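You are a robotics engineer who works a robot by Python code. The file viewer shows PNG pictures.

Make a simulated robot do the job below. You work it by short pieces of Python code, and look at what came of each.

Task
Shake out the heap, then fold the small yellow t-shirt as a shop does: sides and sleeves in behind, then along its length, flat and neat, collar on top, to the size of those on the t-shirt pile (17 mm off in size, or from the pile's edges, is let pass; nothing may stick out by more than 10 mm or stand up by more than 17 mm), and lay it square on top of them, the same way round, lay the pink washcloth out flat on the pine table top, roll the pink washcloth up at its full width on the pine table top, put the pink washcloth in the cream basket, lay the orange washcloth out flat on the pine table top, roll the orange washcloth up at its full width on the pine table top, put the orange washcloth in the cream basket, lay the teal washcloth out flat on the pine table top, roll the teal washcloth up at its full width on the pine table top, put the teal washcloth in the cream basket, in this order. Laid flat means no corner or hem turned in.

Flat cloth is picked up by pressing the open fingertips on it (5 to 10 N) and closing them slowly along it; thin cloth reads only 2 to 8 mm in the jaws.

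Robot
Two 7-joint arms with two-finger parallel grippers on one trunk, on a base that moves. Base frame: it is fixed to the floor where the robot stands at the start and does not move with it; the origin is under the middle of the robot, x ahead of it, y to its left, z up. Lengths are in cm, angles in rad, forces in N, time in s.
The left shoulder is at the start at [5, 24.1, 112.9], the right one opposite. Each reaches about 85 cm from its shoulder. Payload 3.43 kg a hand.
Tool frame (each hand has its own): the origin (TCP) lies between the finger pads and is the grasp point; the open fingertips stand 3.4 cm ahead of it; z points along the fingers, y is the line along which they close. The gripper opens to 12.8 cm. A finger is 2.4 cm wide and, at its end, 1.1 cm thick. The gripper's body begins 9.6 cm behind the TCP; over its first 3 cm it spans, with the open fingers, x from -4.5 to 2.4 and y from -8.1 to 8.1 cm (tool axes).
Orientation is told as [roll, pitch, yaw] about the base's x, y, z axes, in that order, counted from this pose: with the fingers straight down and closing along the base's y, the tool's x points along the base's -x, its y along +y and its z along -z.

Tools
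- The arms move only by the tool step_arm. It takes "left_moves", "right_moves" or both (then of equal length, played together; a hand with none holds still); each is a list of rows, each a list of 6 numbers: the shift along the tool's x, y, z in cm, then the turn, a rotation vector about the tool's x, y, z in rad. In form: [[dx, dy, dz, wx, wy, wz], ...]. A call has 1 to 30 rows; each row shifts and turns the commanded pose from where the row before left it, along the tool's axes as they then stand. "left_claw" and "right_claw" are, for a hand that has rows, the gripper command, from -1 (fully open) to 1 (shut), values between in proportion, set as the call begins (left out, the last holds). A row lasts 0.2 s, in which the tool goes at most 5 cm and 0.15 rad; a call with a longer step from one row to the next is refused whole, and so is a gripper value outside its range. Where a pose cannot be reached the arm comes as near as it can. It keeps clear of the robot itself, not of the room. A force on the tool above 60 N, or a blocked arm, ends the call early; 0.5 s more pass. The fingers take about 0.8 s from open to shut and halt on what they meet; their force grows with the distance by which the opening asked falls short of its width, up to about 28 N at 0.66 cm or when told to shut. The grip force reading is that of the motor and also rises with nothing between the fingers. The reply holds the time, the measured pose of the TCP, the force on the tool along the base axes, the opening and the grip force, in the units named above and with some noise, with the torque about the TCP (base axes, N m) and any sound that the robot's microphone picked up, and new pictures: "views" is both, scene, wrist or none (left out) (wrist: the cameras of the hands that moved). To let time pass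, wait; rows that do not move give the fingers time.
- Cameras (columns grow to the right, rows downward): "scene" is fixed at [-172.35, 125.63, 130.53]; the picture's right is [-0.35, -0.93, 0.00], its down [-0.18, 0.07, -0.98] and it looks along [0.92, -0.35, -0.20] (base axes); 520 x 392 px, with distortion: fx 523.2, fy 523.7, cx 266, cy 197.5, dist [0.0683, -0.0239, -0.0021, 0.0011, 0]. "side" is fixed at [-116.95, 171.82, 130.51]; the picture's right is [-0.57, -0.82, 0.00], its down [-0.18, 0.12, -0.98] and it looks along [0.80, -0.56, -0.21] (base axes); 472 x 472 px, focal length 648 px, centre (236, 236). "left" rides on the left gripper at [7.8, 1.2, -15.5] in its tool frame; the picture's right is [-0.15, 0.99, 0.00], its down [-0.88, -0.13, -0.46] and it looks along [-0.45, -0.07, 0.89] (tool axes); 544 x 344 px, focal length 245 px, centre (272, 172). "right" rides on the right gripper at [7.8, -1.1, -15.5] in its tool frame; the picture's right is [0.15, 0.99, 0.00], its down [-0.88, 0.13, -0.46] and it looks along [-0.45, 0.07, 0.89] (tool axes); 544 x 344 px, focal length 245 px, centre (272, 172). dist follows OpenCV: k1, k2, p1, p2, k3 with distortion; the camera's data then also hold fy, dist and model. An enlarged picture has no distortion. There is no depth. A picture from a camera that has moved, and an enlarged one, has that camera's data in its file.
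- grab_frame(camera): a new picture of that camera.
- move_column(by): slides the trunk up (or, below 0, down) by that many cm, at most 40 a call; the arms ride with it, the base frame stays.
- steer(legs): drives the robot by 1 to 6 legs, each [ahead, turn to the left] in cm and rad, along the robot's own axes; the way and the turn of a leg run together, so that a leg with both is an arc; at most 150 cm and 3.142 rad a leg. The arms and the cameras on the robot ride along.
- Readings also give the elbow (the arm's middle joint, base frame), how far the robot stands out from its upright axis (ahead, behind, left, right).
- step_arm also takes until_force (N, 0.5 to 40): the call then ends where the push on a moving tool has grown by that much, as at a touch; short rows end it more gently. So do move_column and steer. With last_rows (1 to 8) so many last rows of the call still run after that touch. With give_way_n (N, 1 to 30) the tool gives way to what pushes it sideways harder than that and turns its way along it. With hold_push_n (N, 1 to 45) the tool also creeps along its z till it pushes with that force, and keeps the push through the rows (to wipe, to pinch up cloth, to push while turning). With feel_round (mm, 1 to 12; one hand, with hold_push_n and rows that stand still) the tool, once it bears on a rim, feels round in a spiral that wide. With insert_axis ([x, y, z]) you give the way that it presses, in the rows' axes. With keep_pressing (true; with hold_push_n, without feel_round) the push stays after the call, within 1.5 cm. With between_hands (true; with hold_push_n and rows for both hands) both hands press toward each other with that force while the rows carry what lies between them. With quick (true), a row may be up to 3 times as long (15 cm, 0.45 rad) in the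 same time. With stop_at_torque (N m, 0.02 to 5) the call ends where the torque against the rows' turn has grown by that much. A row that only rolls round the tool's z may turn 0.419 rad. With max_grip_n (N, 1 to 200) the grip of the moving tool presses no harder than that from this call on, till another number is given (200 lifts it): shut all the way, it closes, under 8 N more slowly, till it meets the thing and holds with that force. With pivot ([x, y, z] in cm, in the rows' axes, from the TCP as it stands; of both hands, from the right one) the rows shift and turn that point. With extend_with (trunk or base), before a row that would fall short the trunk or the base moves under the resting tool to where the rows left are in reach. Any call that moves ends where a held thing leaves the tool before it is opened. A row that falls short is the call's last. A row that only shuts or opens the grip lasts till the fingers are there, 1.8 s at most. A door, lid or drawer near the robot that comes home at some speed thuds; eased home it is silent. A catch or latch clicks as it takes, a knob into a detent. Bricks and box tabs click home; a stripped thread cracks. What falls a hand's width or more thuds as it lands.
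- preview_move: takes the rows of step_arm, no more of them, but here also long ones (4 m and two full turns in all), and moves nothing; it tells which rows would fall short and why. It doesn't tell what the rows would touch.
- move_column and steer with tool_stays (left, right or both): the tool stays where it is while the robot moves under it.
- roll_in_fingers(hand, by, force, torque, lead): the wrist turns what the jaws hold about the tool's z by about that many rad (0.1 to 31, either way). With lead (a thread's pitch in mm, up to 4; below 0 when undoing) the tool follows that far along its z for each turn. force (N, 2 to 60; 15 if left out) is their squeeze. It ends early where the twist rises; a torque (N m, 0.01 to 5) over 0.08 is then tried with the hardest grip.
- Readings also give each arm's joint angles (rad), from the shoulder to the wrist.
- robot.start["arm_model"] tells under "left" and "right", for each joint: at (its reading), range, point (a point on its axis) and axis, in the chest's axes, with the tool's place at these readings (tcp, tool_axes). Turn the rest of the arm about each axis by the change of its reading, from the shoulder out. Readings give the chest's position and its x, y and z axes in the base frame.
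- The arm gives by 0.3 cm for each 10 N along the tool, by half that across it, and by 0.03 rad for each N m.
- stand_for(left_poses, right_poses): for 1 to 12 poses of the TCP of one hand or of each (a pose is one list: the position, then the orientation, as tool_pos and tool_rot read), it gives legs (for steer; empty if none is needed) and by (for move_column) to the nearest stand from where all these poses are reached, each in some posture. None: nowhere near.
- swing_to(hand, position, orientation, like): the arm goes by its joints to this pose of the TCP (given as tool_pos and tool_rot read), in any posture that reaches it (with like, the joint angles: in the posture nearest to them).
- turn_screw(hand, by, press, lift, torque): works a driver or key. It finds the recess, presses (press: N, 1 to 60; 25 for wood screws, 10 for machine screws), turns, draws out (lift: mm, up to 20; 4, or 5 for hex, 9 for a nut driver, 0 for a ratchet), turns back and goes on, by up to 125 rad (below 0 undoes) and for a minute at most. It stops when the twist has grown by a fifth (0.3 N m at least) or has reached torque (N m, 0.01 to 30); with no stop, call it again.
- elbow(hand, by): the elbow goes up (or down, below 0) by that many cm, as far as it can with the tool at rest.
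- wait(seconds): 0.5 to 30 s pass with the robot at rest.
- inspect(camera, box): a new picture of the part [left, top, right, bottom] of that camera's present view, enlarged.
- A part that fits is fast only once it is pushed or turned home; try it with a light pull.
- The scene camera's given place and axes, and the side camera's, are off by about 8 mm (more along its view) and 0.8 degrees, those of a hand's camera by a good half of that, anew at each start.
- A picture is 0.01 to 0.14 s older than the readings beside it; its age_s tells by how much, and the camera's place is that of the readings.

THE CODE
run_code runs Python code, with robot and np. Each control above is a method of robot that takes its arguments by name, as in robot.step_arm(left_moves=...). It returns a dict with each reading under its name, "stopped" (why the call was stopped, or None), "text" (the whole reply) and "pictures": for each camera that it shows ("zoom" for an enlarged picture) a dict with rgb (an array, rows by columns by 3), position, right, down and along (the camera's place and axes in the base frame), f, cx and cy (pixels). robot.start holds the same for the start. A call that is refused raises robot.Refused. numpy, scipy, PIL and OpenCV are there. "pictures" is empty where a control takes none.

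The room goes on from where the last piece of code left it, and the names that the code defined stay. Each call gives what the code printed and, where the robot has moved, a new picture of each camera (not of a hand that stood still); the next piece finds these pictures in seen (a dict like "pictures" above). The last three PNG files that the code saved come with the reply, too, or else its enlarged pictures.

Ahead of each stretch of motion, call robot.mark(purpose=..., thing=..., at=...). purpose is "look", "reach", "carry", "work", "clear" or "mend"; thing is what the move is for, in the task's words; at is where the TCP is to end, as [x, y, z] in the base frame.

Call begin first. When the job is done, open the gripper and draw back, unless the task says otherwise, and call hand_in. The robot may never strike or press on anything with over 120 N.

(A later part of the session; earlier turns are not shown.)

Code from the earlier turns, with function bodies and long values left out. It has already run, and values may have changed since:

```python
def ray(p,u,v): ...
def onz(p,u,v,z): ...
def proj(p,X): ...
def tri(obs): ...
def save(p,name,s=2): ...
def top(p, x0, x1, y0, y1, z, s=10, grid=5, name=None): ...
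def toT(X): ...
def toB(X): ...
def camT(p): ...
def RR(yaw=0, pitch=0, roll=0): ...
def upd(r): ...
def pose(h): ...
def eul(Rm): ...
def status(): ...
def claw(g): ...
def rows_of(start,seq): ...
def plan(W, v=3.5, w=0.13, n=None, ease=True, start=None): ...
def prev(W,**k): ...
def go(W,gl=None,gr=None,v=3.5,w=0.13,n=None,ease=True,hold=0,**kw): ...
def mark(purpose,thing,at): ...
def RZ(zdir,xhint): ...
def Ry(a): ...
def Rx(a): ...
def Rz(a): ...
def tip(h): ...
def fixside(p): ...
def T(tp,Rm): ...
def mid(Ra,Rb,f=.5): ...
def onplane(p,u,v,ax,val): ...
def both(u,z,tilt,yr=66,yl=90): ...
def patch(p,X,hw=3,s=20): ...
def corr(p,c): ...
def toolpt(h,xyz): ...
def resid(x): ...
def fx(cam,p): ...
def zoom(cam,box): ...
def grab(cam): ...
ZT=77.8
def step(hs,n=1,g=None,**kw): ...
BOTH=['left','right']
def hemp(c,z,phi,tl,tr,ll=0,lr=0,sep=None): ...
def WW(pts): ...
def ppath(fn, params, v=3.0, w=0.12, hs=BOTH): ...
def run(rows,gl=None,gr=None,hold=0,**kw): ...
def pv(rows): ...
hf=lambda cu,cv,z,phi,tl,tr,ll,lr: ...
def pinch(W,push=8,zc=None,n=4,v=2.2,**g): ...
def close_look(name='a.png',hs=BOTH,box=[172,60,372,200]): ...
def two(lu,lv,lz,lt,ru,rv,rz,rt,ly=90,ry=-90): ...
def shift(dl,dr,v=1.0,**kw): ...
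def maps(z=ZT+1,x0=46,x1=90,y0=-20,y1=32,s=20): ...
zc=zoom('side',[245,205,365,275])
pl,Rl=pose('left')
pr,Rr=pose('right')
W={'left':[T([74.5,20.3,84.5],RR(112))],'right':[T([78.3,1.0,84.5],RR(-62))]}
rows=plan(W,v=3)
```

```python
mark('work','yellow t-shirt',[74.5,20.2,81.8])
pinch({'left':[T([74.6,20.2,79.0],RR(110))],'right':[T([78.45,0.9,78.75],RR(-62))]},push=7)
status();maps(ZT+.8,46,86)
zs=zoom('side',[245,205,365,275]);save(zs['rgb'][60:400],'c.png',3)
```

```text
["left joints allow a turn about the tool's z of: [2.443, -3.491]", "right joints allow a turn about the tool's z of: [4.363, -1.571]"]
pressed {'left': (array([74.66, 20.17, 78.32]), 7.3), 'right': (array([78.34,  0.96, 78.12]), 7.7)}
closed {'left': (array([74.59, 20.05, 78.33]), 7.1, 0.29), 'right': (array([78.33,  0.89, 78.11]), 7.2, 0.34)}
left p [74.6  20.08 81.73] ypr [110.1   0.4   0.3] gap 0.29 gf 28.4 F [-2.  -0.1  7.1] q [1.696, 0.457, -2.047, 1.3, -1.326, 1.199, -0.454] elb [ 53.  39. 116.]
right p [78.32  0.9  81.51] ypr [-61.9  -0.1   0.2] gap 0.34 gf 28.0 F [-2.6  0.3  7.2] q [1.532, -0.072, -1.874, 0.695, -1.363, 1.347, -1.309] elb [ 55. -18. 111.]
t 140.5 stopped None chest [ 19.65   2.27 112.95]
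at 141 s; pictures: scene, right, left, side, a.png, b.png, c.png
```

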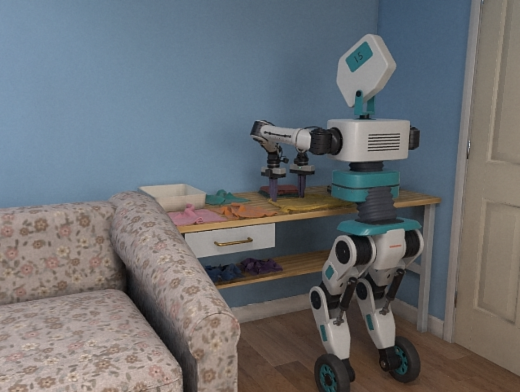

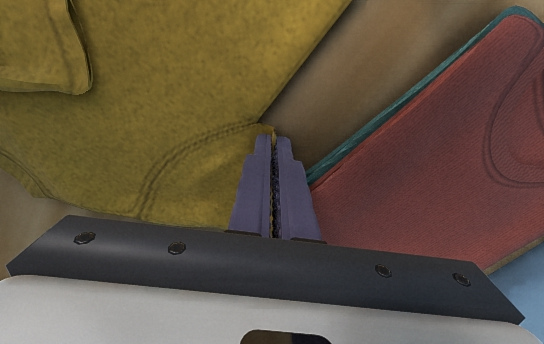

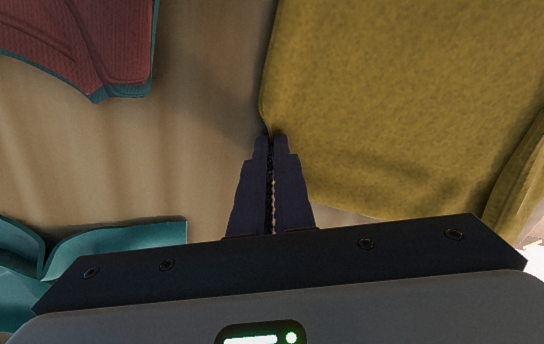

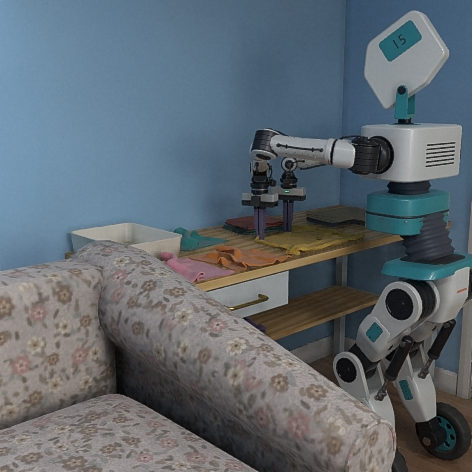

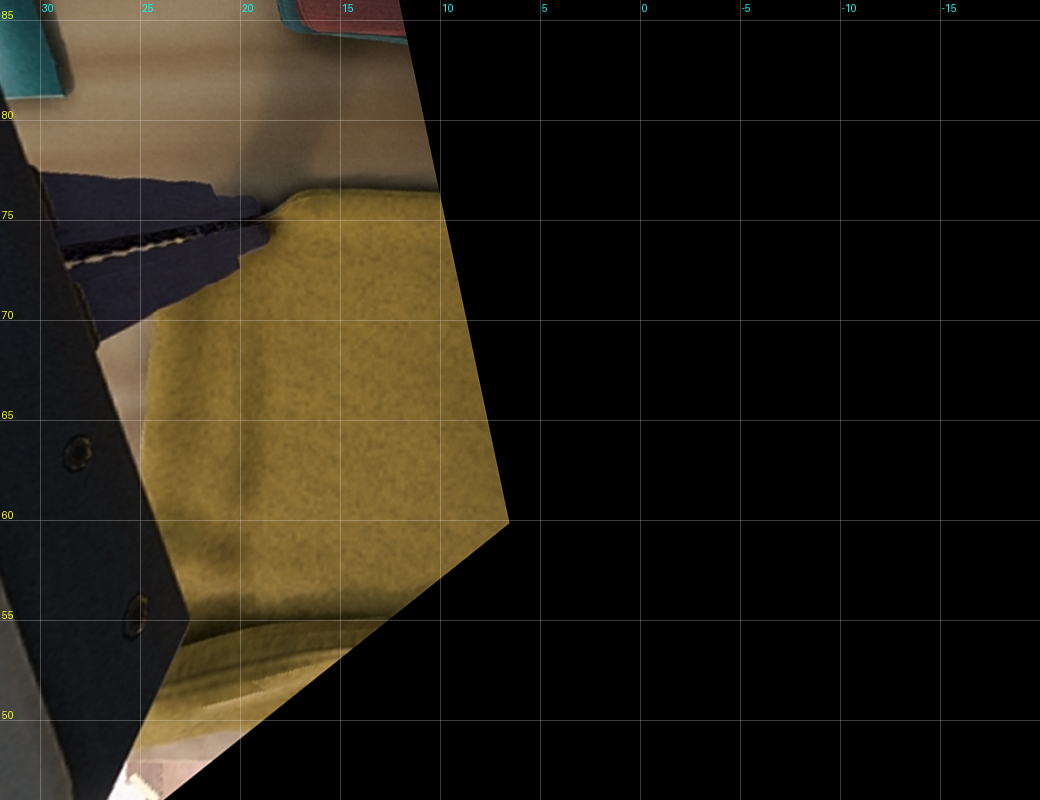

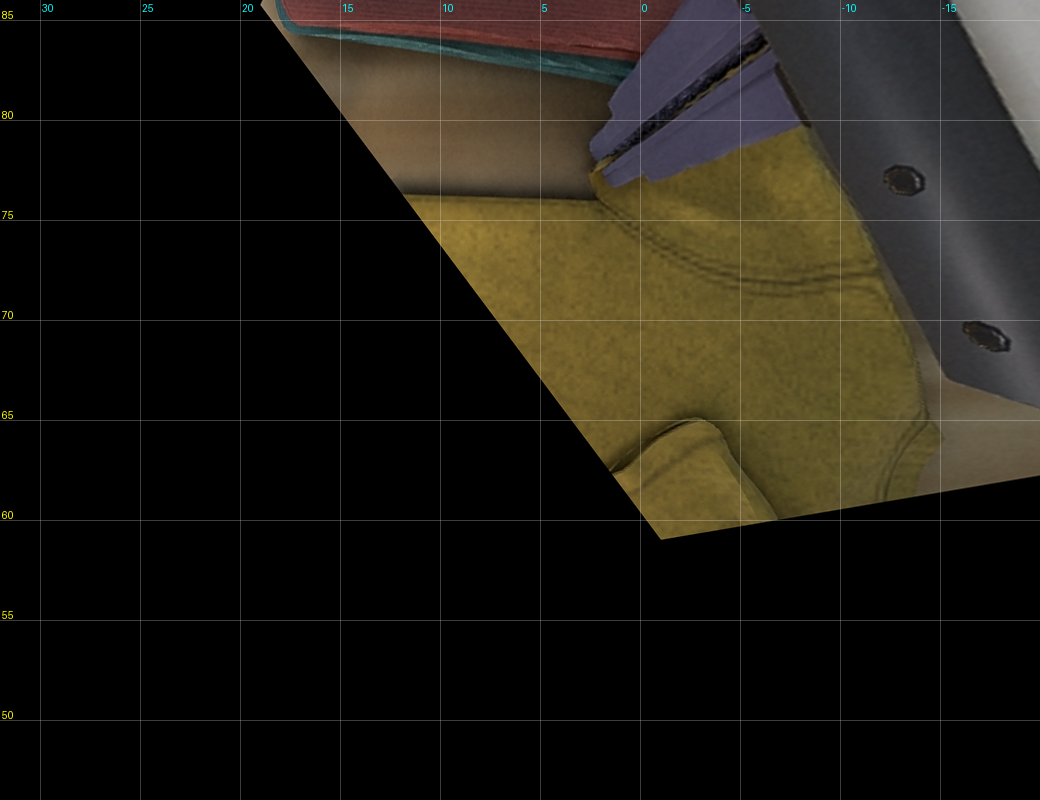

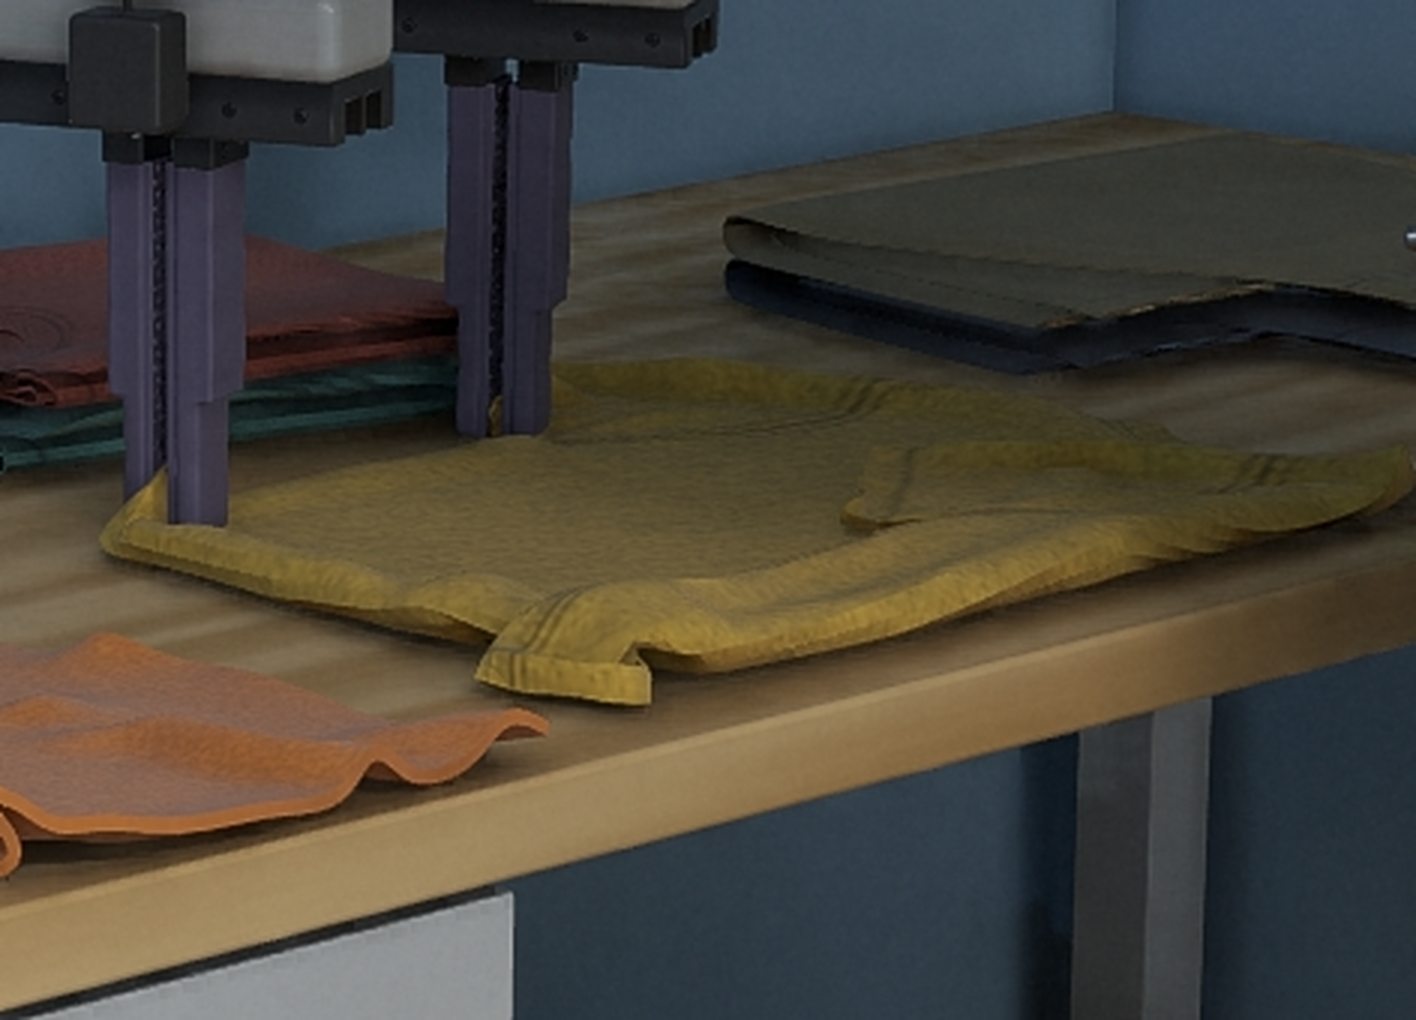

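```python
def two(lu,lv,lz,lt,ru,rv,rz,rt,ly,ry):
    return (T([lu,lv,lz],Ry(lt)@RR(ly)),T([ru,rv,rz],Ry(rt)@RR(ry)))
a,b=tip('left'),tip('right')
P=[[*a,0,*b,0,110,-62],[73.4,20.2,82,-6,76.3,0.9,83.3,-4,108,-68],[68.3,20.4,84.6,-20,69,0.9,87.3,-12,104,-82],[63.7,20.5,82.8,-36,61.6,0.9,84.3,-24,98,-98],[62.2,20.5,80.4,-44,59.0,0.9,80.9,-30,95,-104]]
rows=ppath(two,P,v=1.8,w=0.08)
if pv(rows):
    mark('work','yellow t-shirt',[60,20.5,82.8]);run(rows);status();maps(ZT+1.2,46,86)
    zs=zoom('side',[245,205,365,275]);save(zs['rgb'][60:400],'c.png',3)
```

```text
18 rows: every row is in reach
left p [59.85 20.57 82.33] ypr [ 93.7   3.3 -43.9] gap 0.27 gf 28.0 F [-1.3 -0.2 -1.8] q [1.721, 0.702, -2.391, 2.471, -2.85, 1.391, 0.654] elb [ 49.  45. 115.]
right p [57.32  0.97 83.61] ypr [-102.2    7.1   29. ] gap 0.32 gf 27.6 F [-3.1 -1.1  1.7] q [1.815, 0.099, -2.079, 2.169, -2.119, 1.311, 0.89] elb [ 55. -23. 120.]
t 144.6 stopped None chest [ 19.78   2.31 112.9 ]
at 145 s; pictures: scene, right, left, side, a.png, b.png, c.png
```

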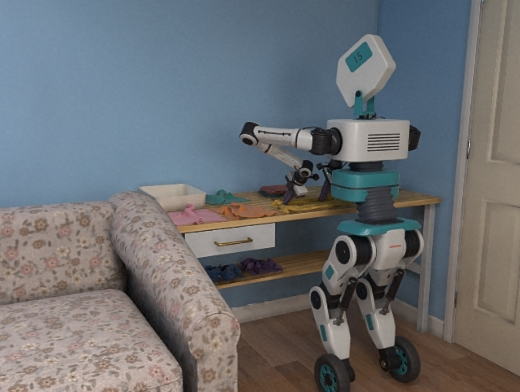

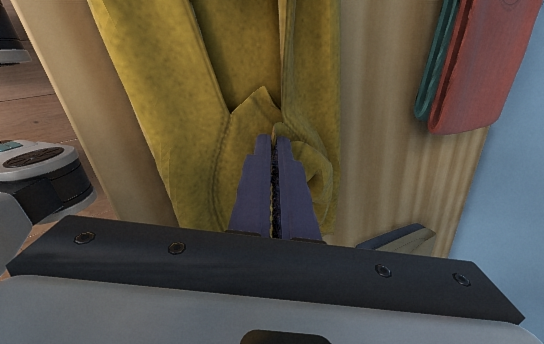

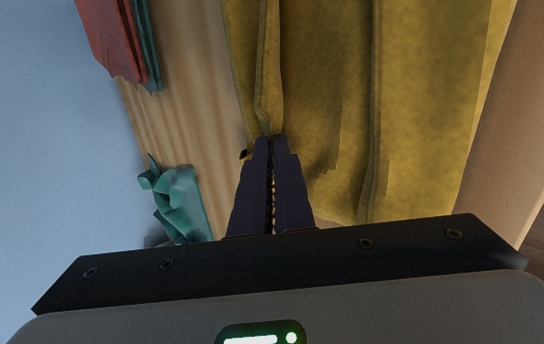

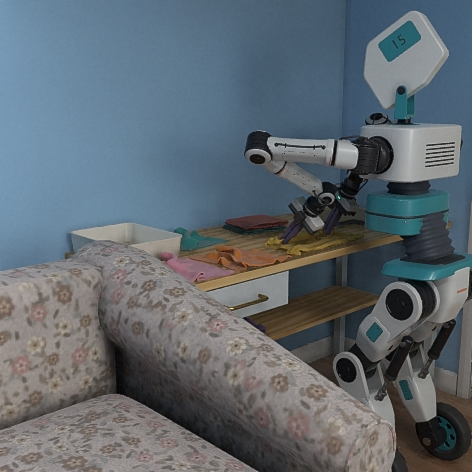

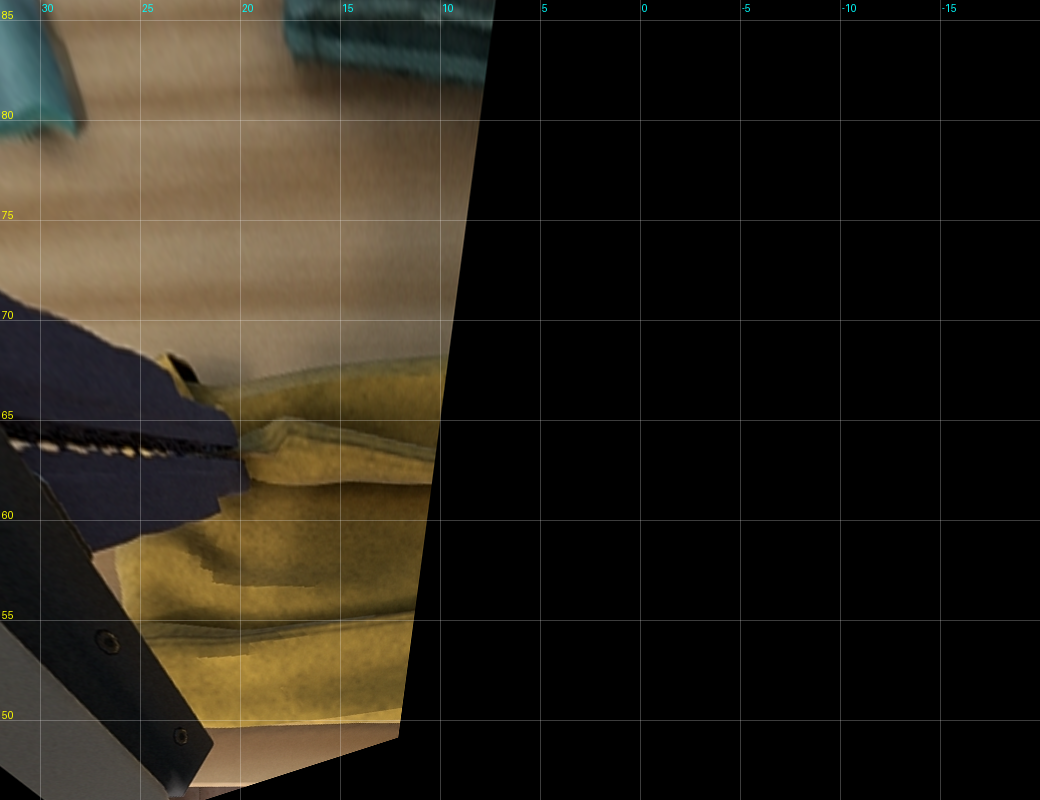

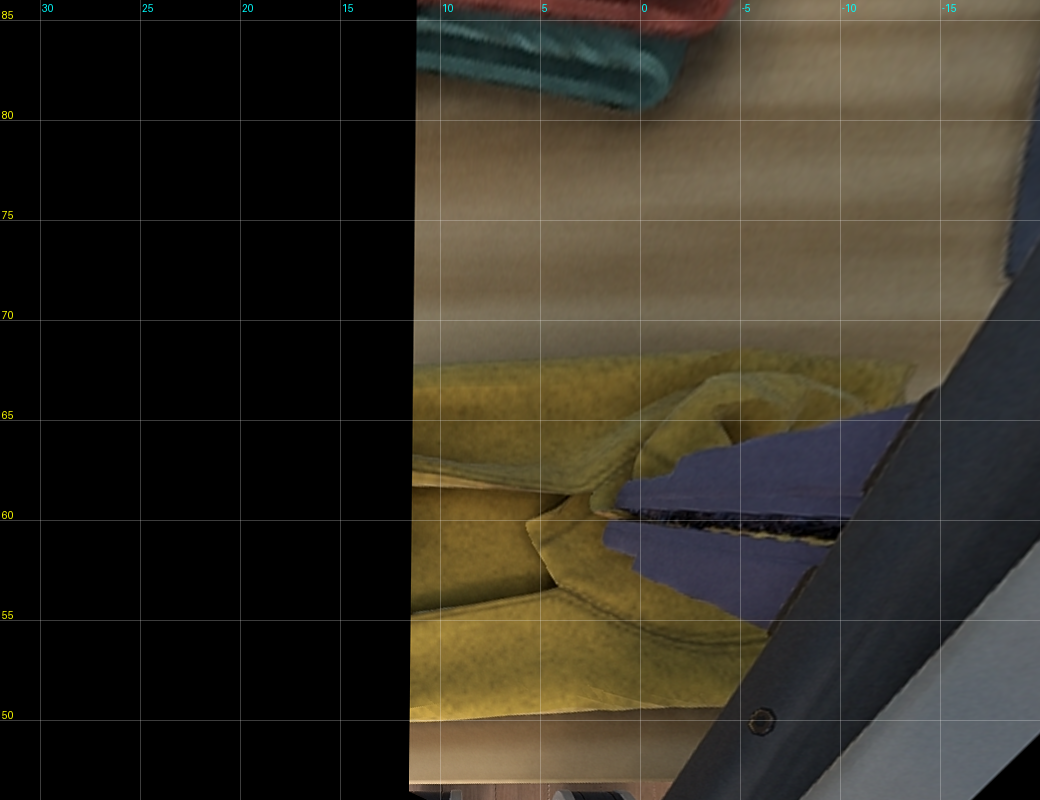

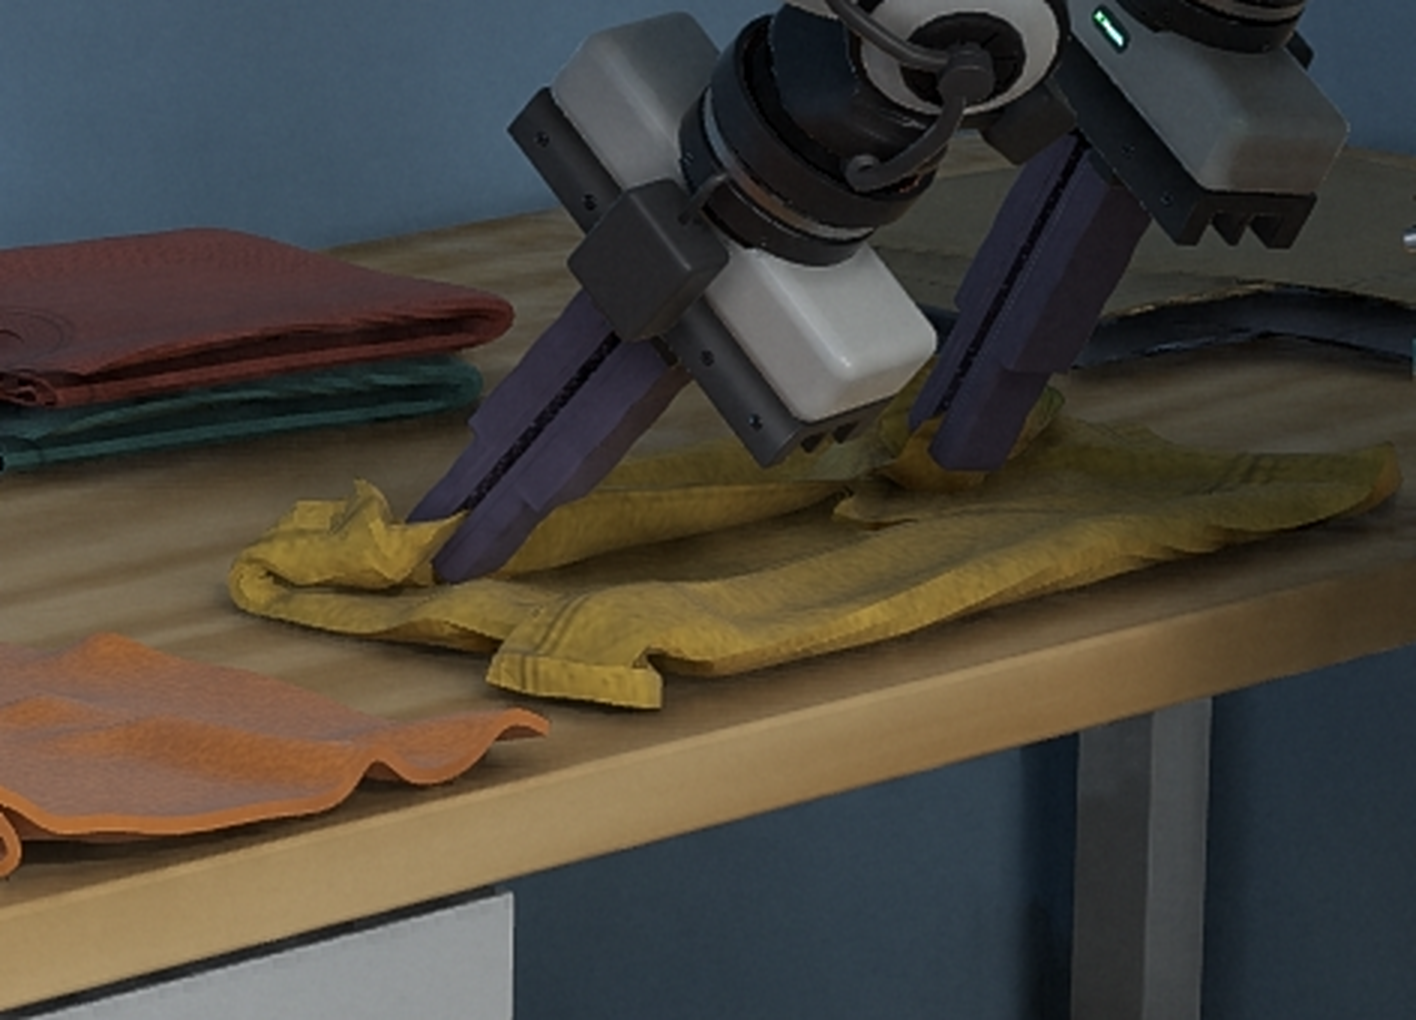

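```python
mark('clear','yellow t-shirt',[62,22,97])
step(BOTH,1,g={'left':2.0,'right':2.0})
pl,Rl=pose('left');pr,Rr=pose('right')
W={'left':[(pl+[-3.3,0.3,3.4],Rl),([61,23,97],RR(90))],'right':[(pr+[-2.4,0,4.0],Rr),([61,-5,97],RR(-90))]}
rows=plan(W,v=3,w=.12)
if pv(rows):
    run(rows);status()
    gl_,gr_=zoom('left',[170,0,430,165]),zoom('right',[130,0,390,165])
    top(gl_,46,72,6,32,ZT+1.5,s=36,name='a.png',grid=2);top(gr_,46,72,-18,8,ZT+1.5,s=36,name='b.png',grid=2)
    zs=zoom('side',[255,205,365,275]);save(zs['rgb'][60:400],'c.png',3)
```

```text
10 rows: left hand would fall short: row 2, 3 (row 2: joint 4, 5 at its end (1 is at the shoulder); short by 2.5 cm and 0.0 rad; another posture of the arm reaches the last pose; with extend_with the robot looks for a place from which the rows are in reach)
at 150 s; pictures: scene, right, left, side
```

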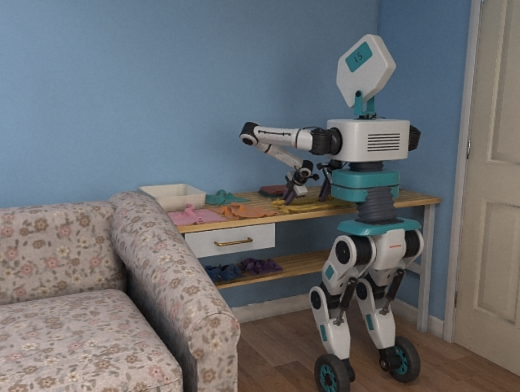

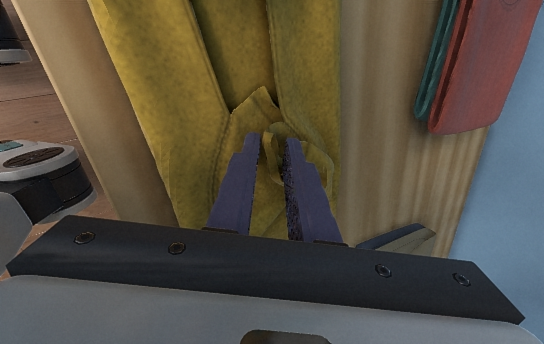

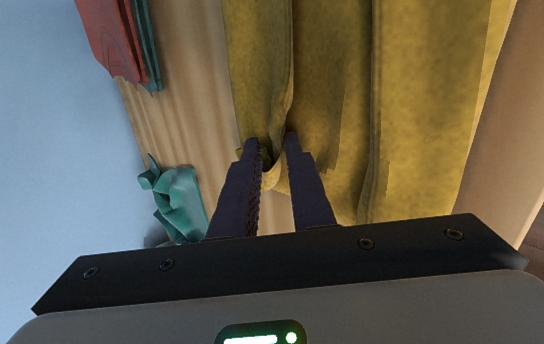

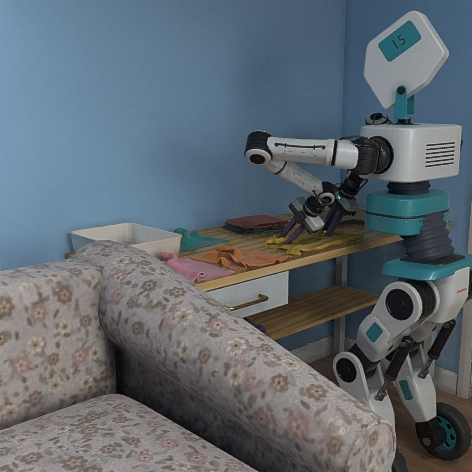

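```python
W={'left':[T(tip('left')+[-2.4,0.2,3.2],Ry(-26)@RR(93)),([61,23,97],RR(90))],'right':[T(tip('right')+[-2.2,0,3.8],Ry(-20)@RR(-100)),([61,-5,97],RR(-90))]}
rows=plan(W,v=3,w=.12)
if pv(rows):
    run(rows);status()
    gl_,gr_=zoom('left',[170,0,430,165]),zoom('right',[130,0,390,165])
    top(gl_,46,72,6,32,ZT+1.5,s=36,name='a.png',grid=2);top(gr_,46,72,-18,8,ZT+1.5,s=36,name='b.png',grid=2)
    zs=zoom('side',[255,205,365,275]);save(zs['rgb'][60:400],'c.png',3)
```

```text
9 rows: every row is in reach
left p [60.94 22.99 97.03] ypr [89.6  0.  -0.2] gap 1.97 gf 0.0 F [-0.7  0.7 -1.4] q [2.112, 0.824, -1.977, 1.97, -1.241, 1.44, -0.529] elb [ 44.  48. 124.]
right p [60.96 -5.05 97.01] ypr [-90.1  -0.1   0.3] gap 2.02 gf 0.0 F [-2.2  0.8  2.3] q [1.948, 0.45, -1.768, 1.826, -1.255, 1.463, -0.244] elb [ 52. -34. 123.]
t 152.1 stopped None chest [ 19.76   2.29 113.03]
at 152 s; pictures: scene, right, left, side, a.png, b.png, c.png
```

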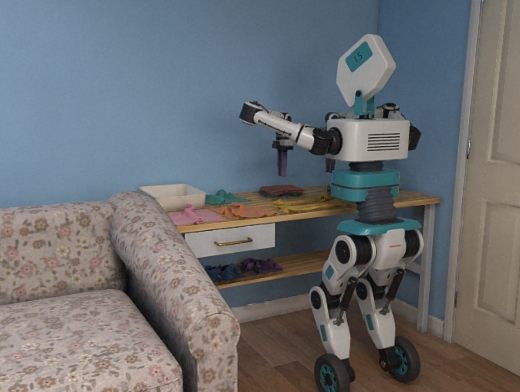

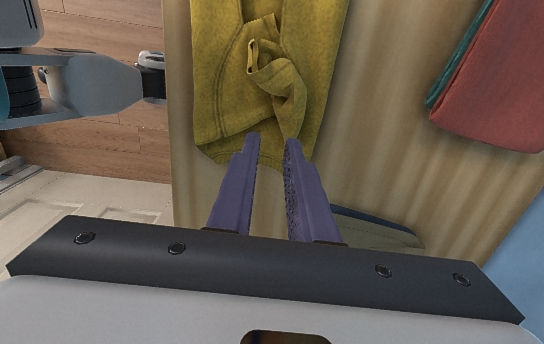

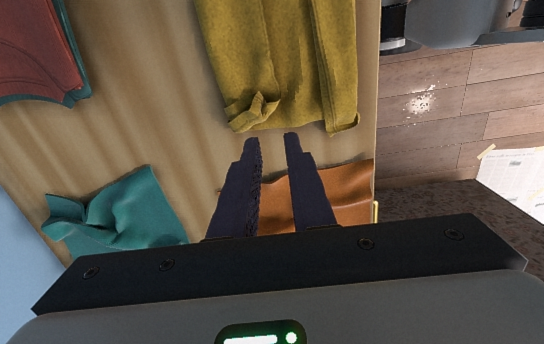

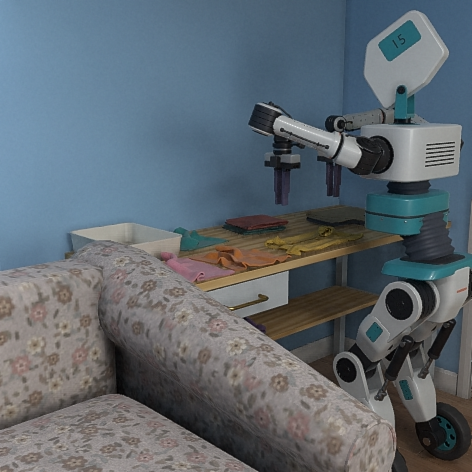

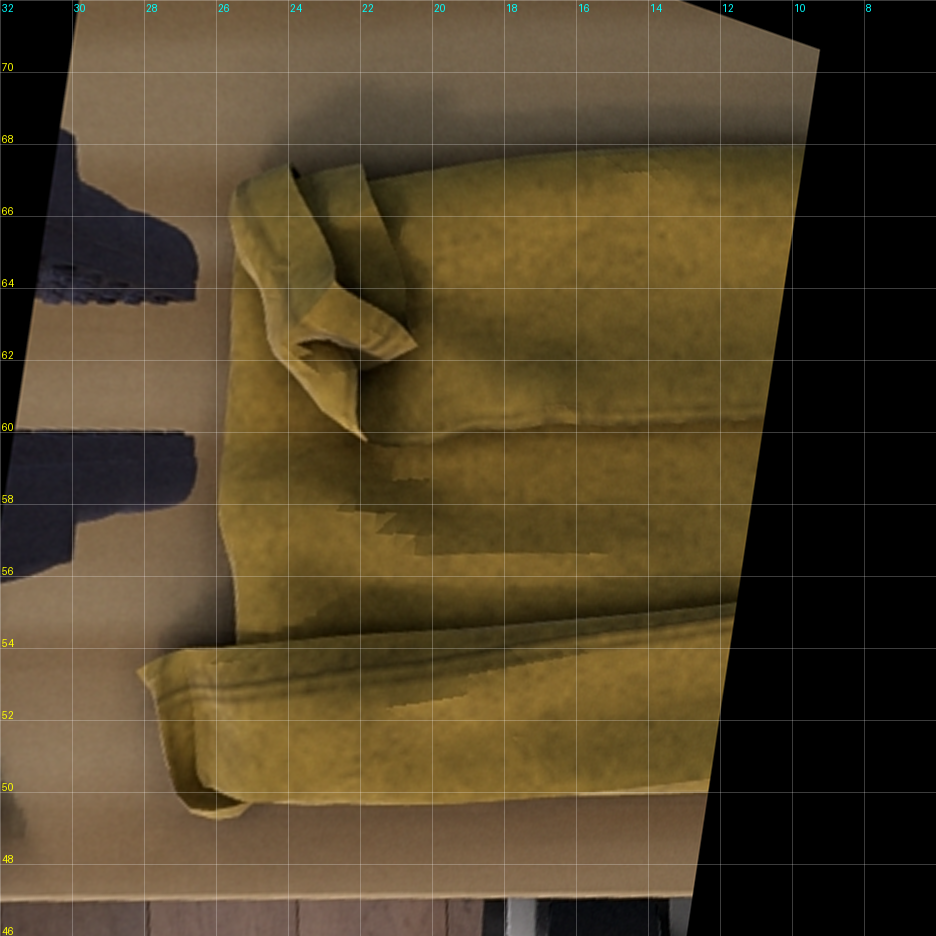

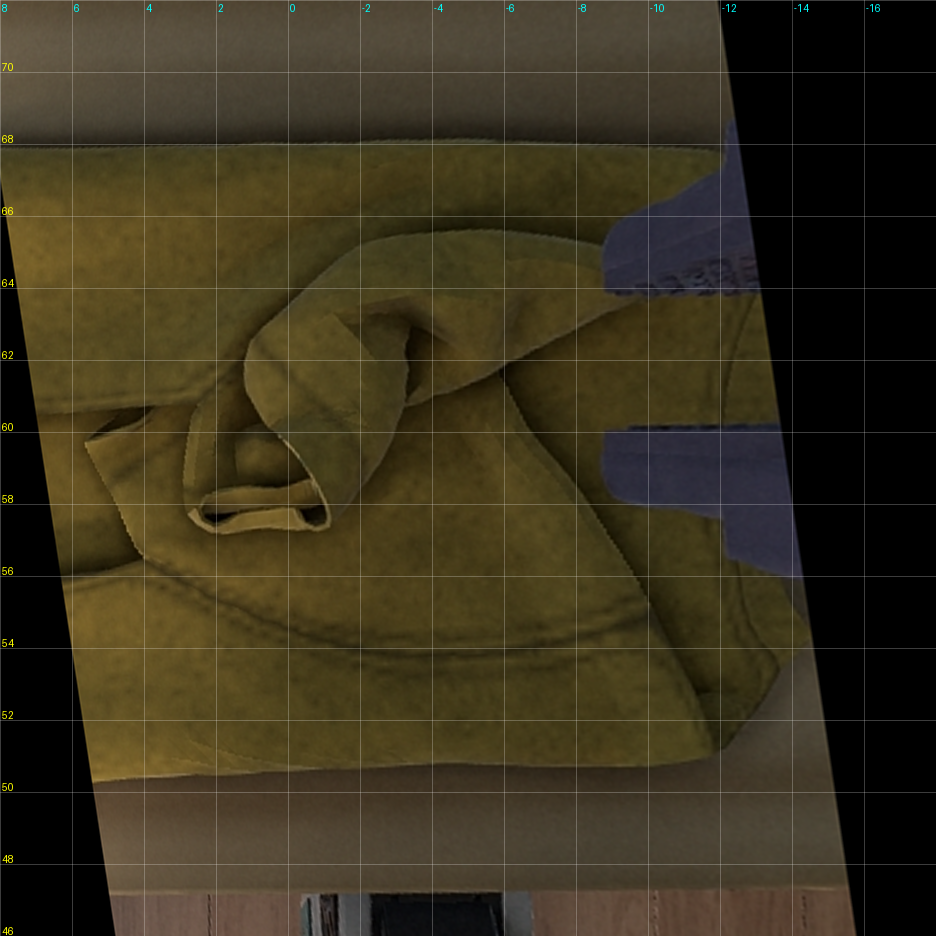

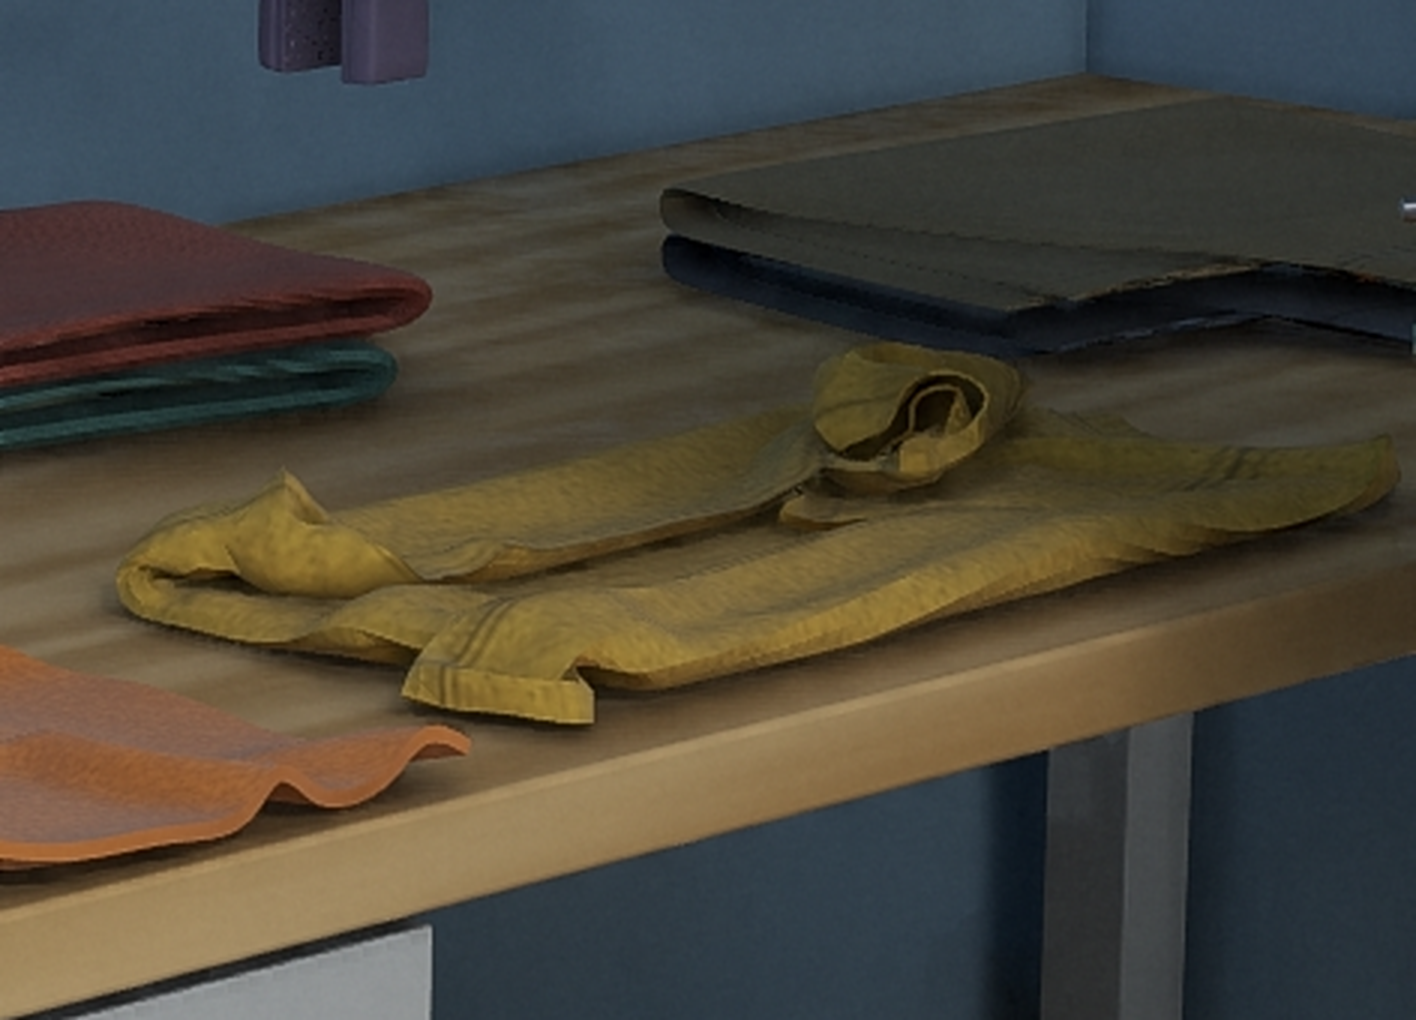

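```python
Rs=RR(-55)
mark('work','yellow t-shirt',[54,-5,82.6])
W={'right':[T([63.4,3.6,84],Rs),T([63.2,3.4,79.6],Rs)],'left':[T([64.2,19.5,88],RR(100)),T([64.2,19.5,86],RR(100))]}
rows=plan({'right':W['right']},v=3)
if pv(rows):
    run(rows,gr=0)
    run(plan({'right':[T([58.5,-0.8,79.6],Rs),T([54.6,-4.0,79.3],Rs)]},v=1.2));status()
    zs=zoom('side',[255,205,365,275]);save(zs['rgb'][60:400],'c.png',3);close_look('a.png',['right'],[130,20,420,230])
```

```text
8 rows: every row is in reach
left p [60.93 23.   96.96] ypr [89.7  0.1 -0.3] gap 1.97 gf 0.0 F [-0.6  1.4  0.3] q [2.112, 0.827, -1.977, 1.974, -1.241, 1.438, -0.525] elb [ 44.  48. 124.]
right p [54.65 -4.04 82.72] ypr [-55.1   0.1   0.2] gap 0.0 gf 22.1 F [-1.4 -0.   1.3] q [1.726, 0.405, -1.957, 2.04, -1.59, 1.215, -0.567] elb [ 54. -32. 117.]
t 156.6 stopped None chest [ 19.76   2.29 112.95]
at 157 s; pictures: scene, right, side, c.png, a.png
```

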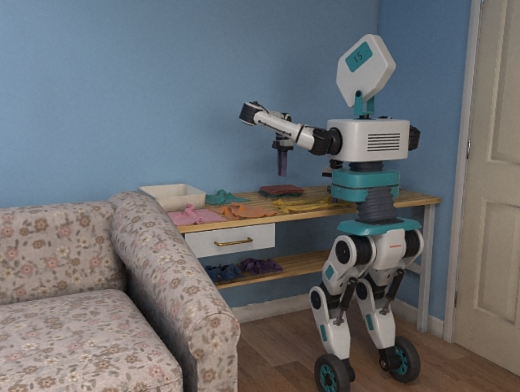

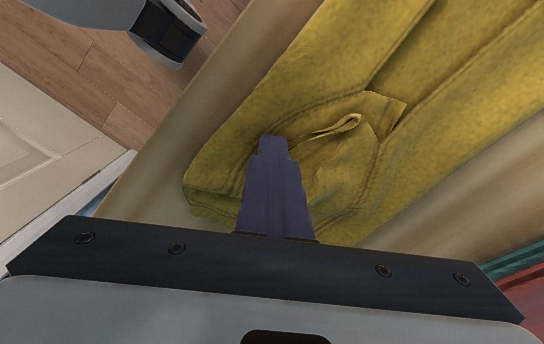

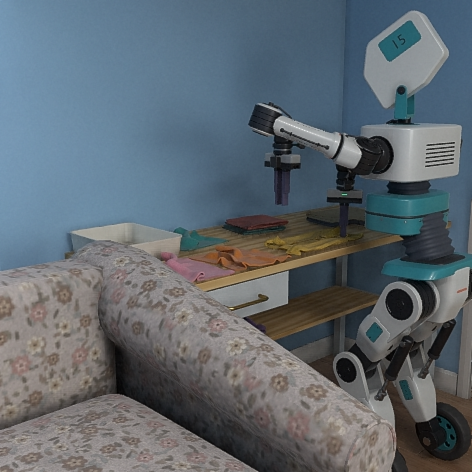

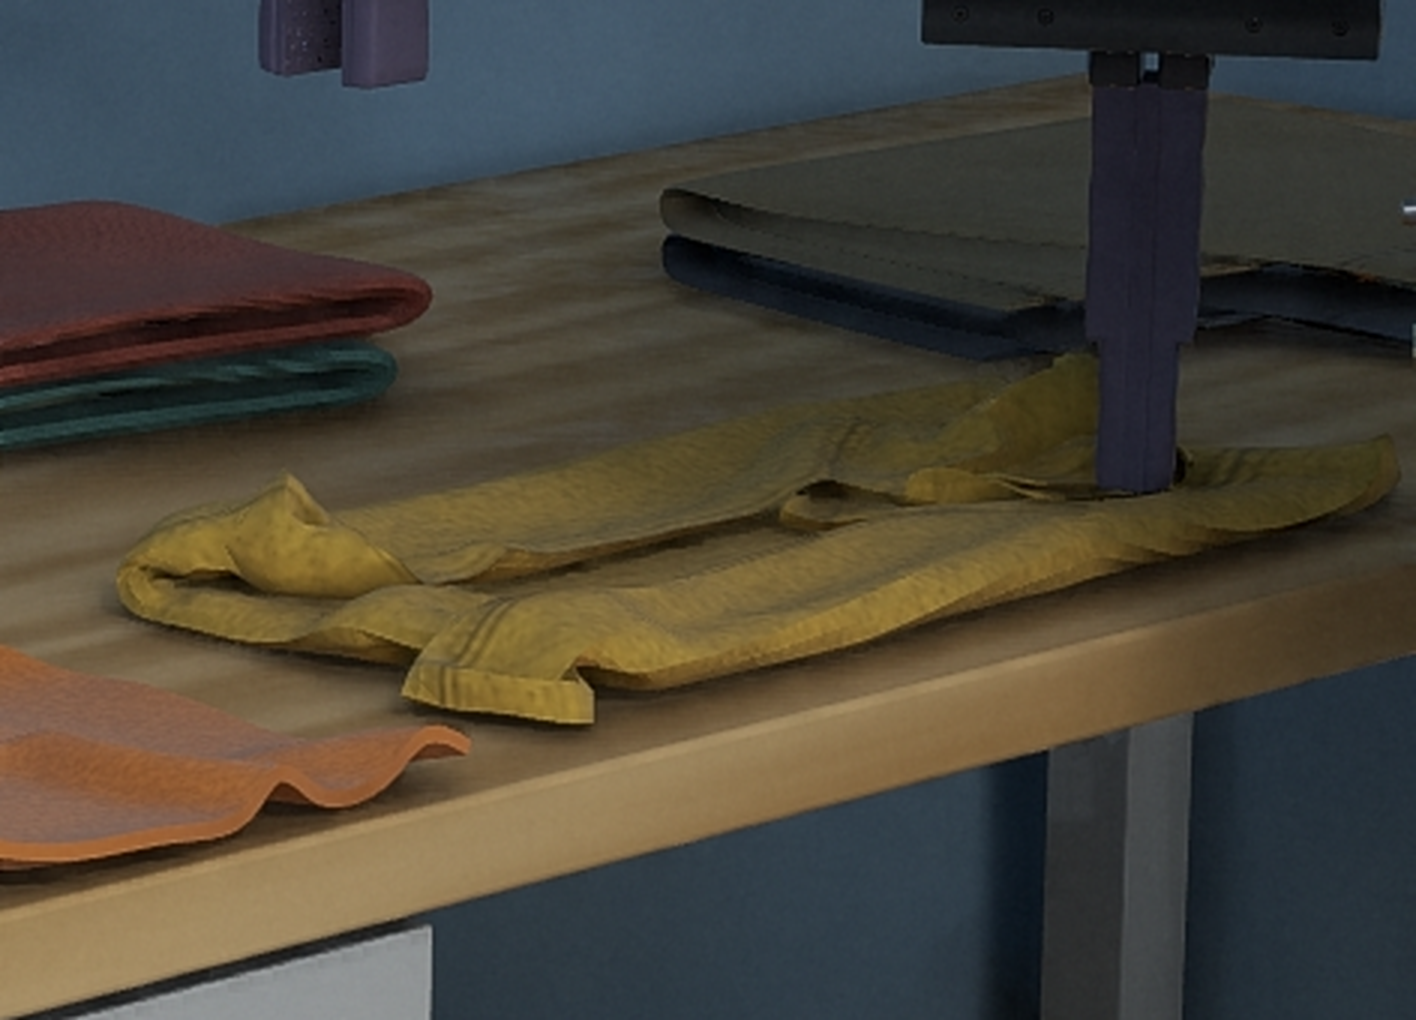

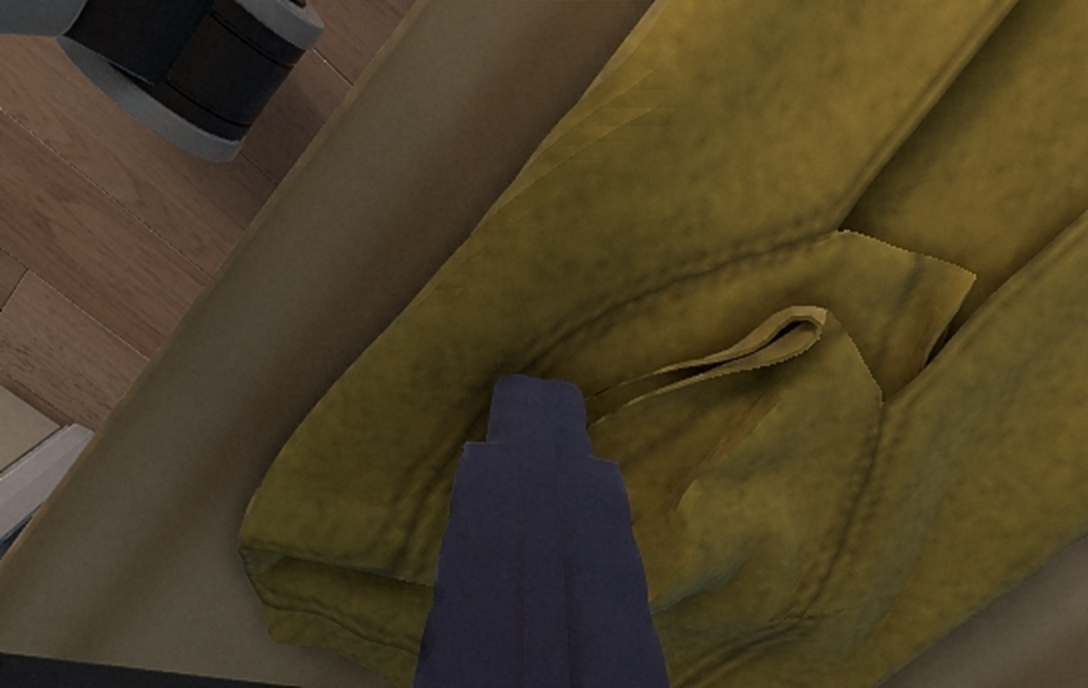

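```python
Rs=RR(-70)
W={'right':[T([55.2,-3.2,82.3],RR(-58)),T([60.2,-1.5,82.3],Rs),T([60.6,-2.2,79.8],Rs),T([58.6,-9.3,79.4],Rs)],
   'left':[T([62,21.5,90],RR(93)),T([63.5,19.5,86],RR(96)),T([64.0,18.4,83],RR(98)),T([64.2,18.2,79.6],RR(98))]}
rows=plan(W,v=1.7)
if pv(rows):
    run(rows);step(['right'],4,hold_push_n=5);status()
    zs=zoom('side',[255,205,365,275]);save(zs['rgb'][60:400],'c.png',3);close_look('a.png',BOTH,[130,20,420,230])
```

```text
14 rows: every row is in reach
left p [64.16 18.27 83.05] ypr [98.1 -0.1 -0.1] gap 1.97 gf 0.0 F [ 0.2  1.2 -0.9] q [1.817, 0.597, -2.093, 1.815, -1.456, 1.157, -0.286] elb [ 51.  42. 118.]
right p [58.59 -9.23 82.4 ] ypr [-70.1  -0.2  -0.2] gap 0.0 gf 21.9 F [-2.2  1.   2.6] q [1.726, 0.552, -1.984, 1.979, -1.578, 1.22, -0.518] elb [ 52. -37. 116.]
t 160.8 stopped None chest [ 19.76   2.3  112.99]
at 161 s; pictures: scene, right, left, side, c.png, a.png
```

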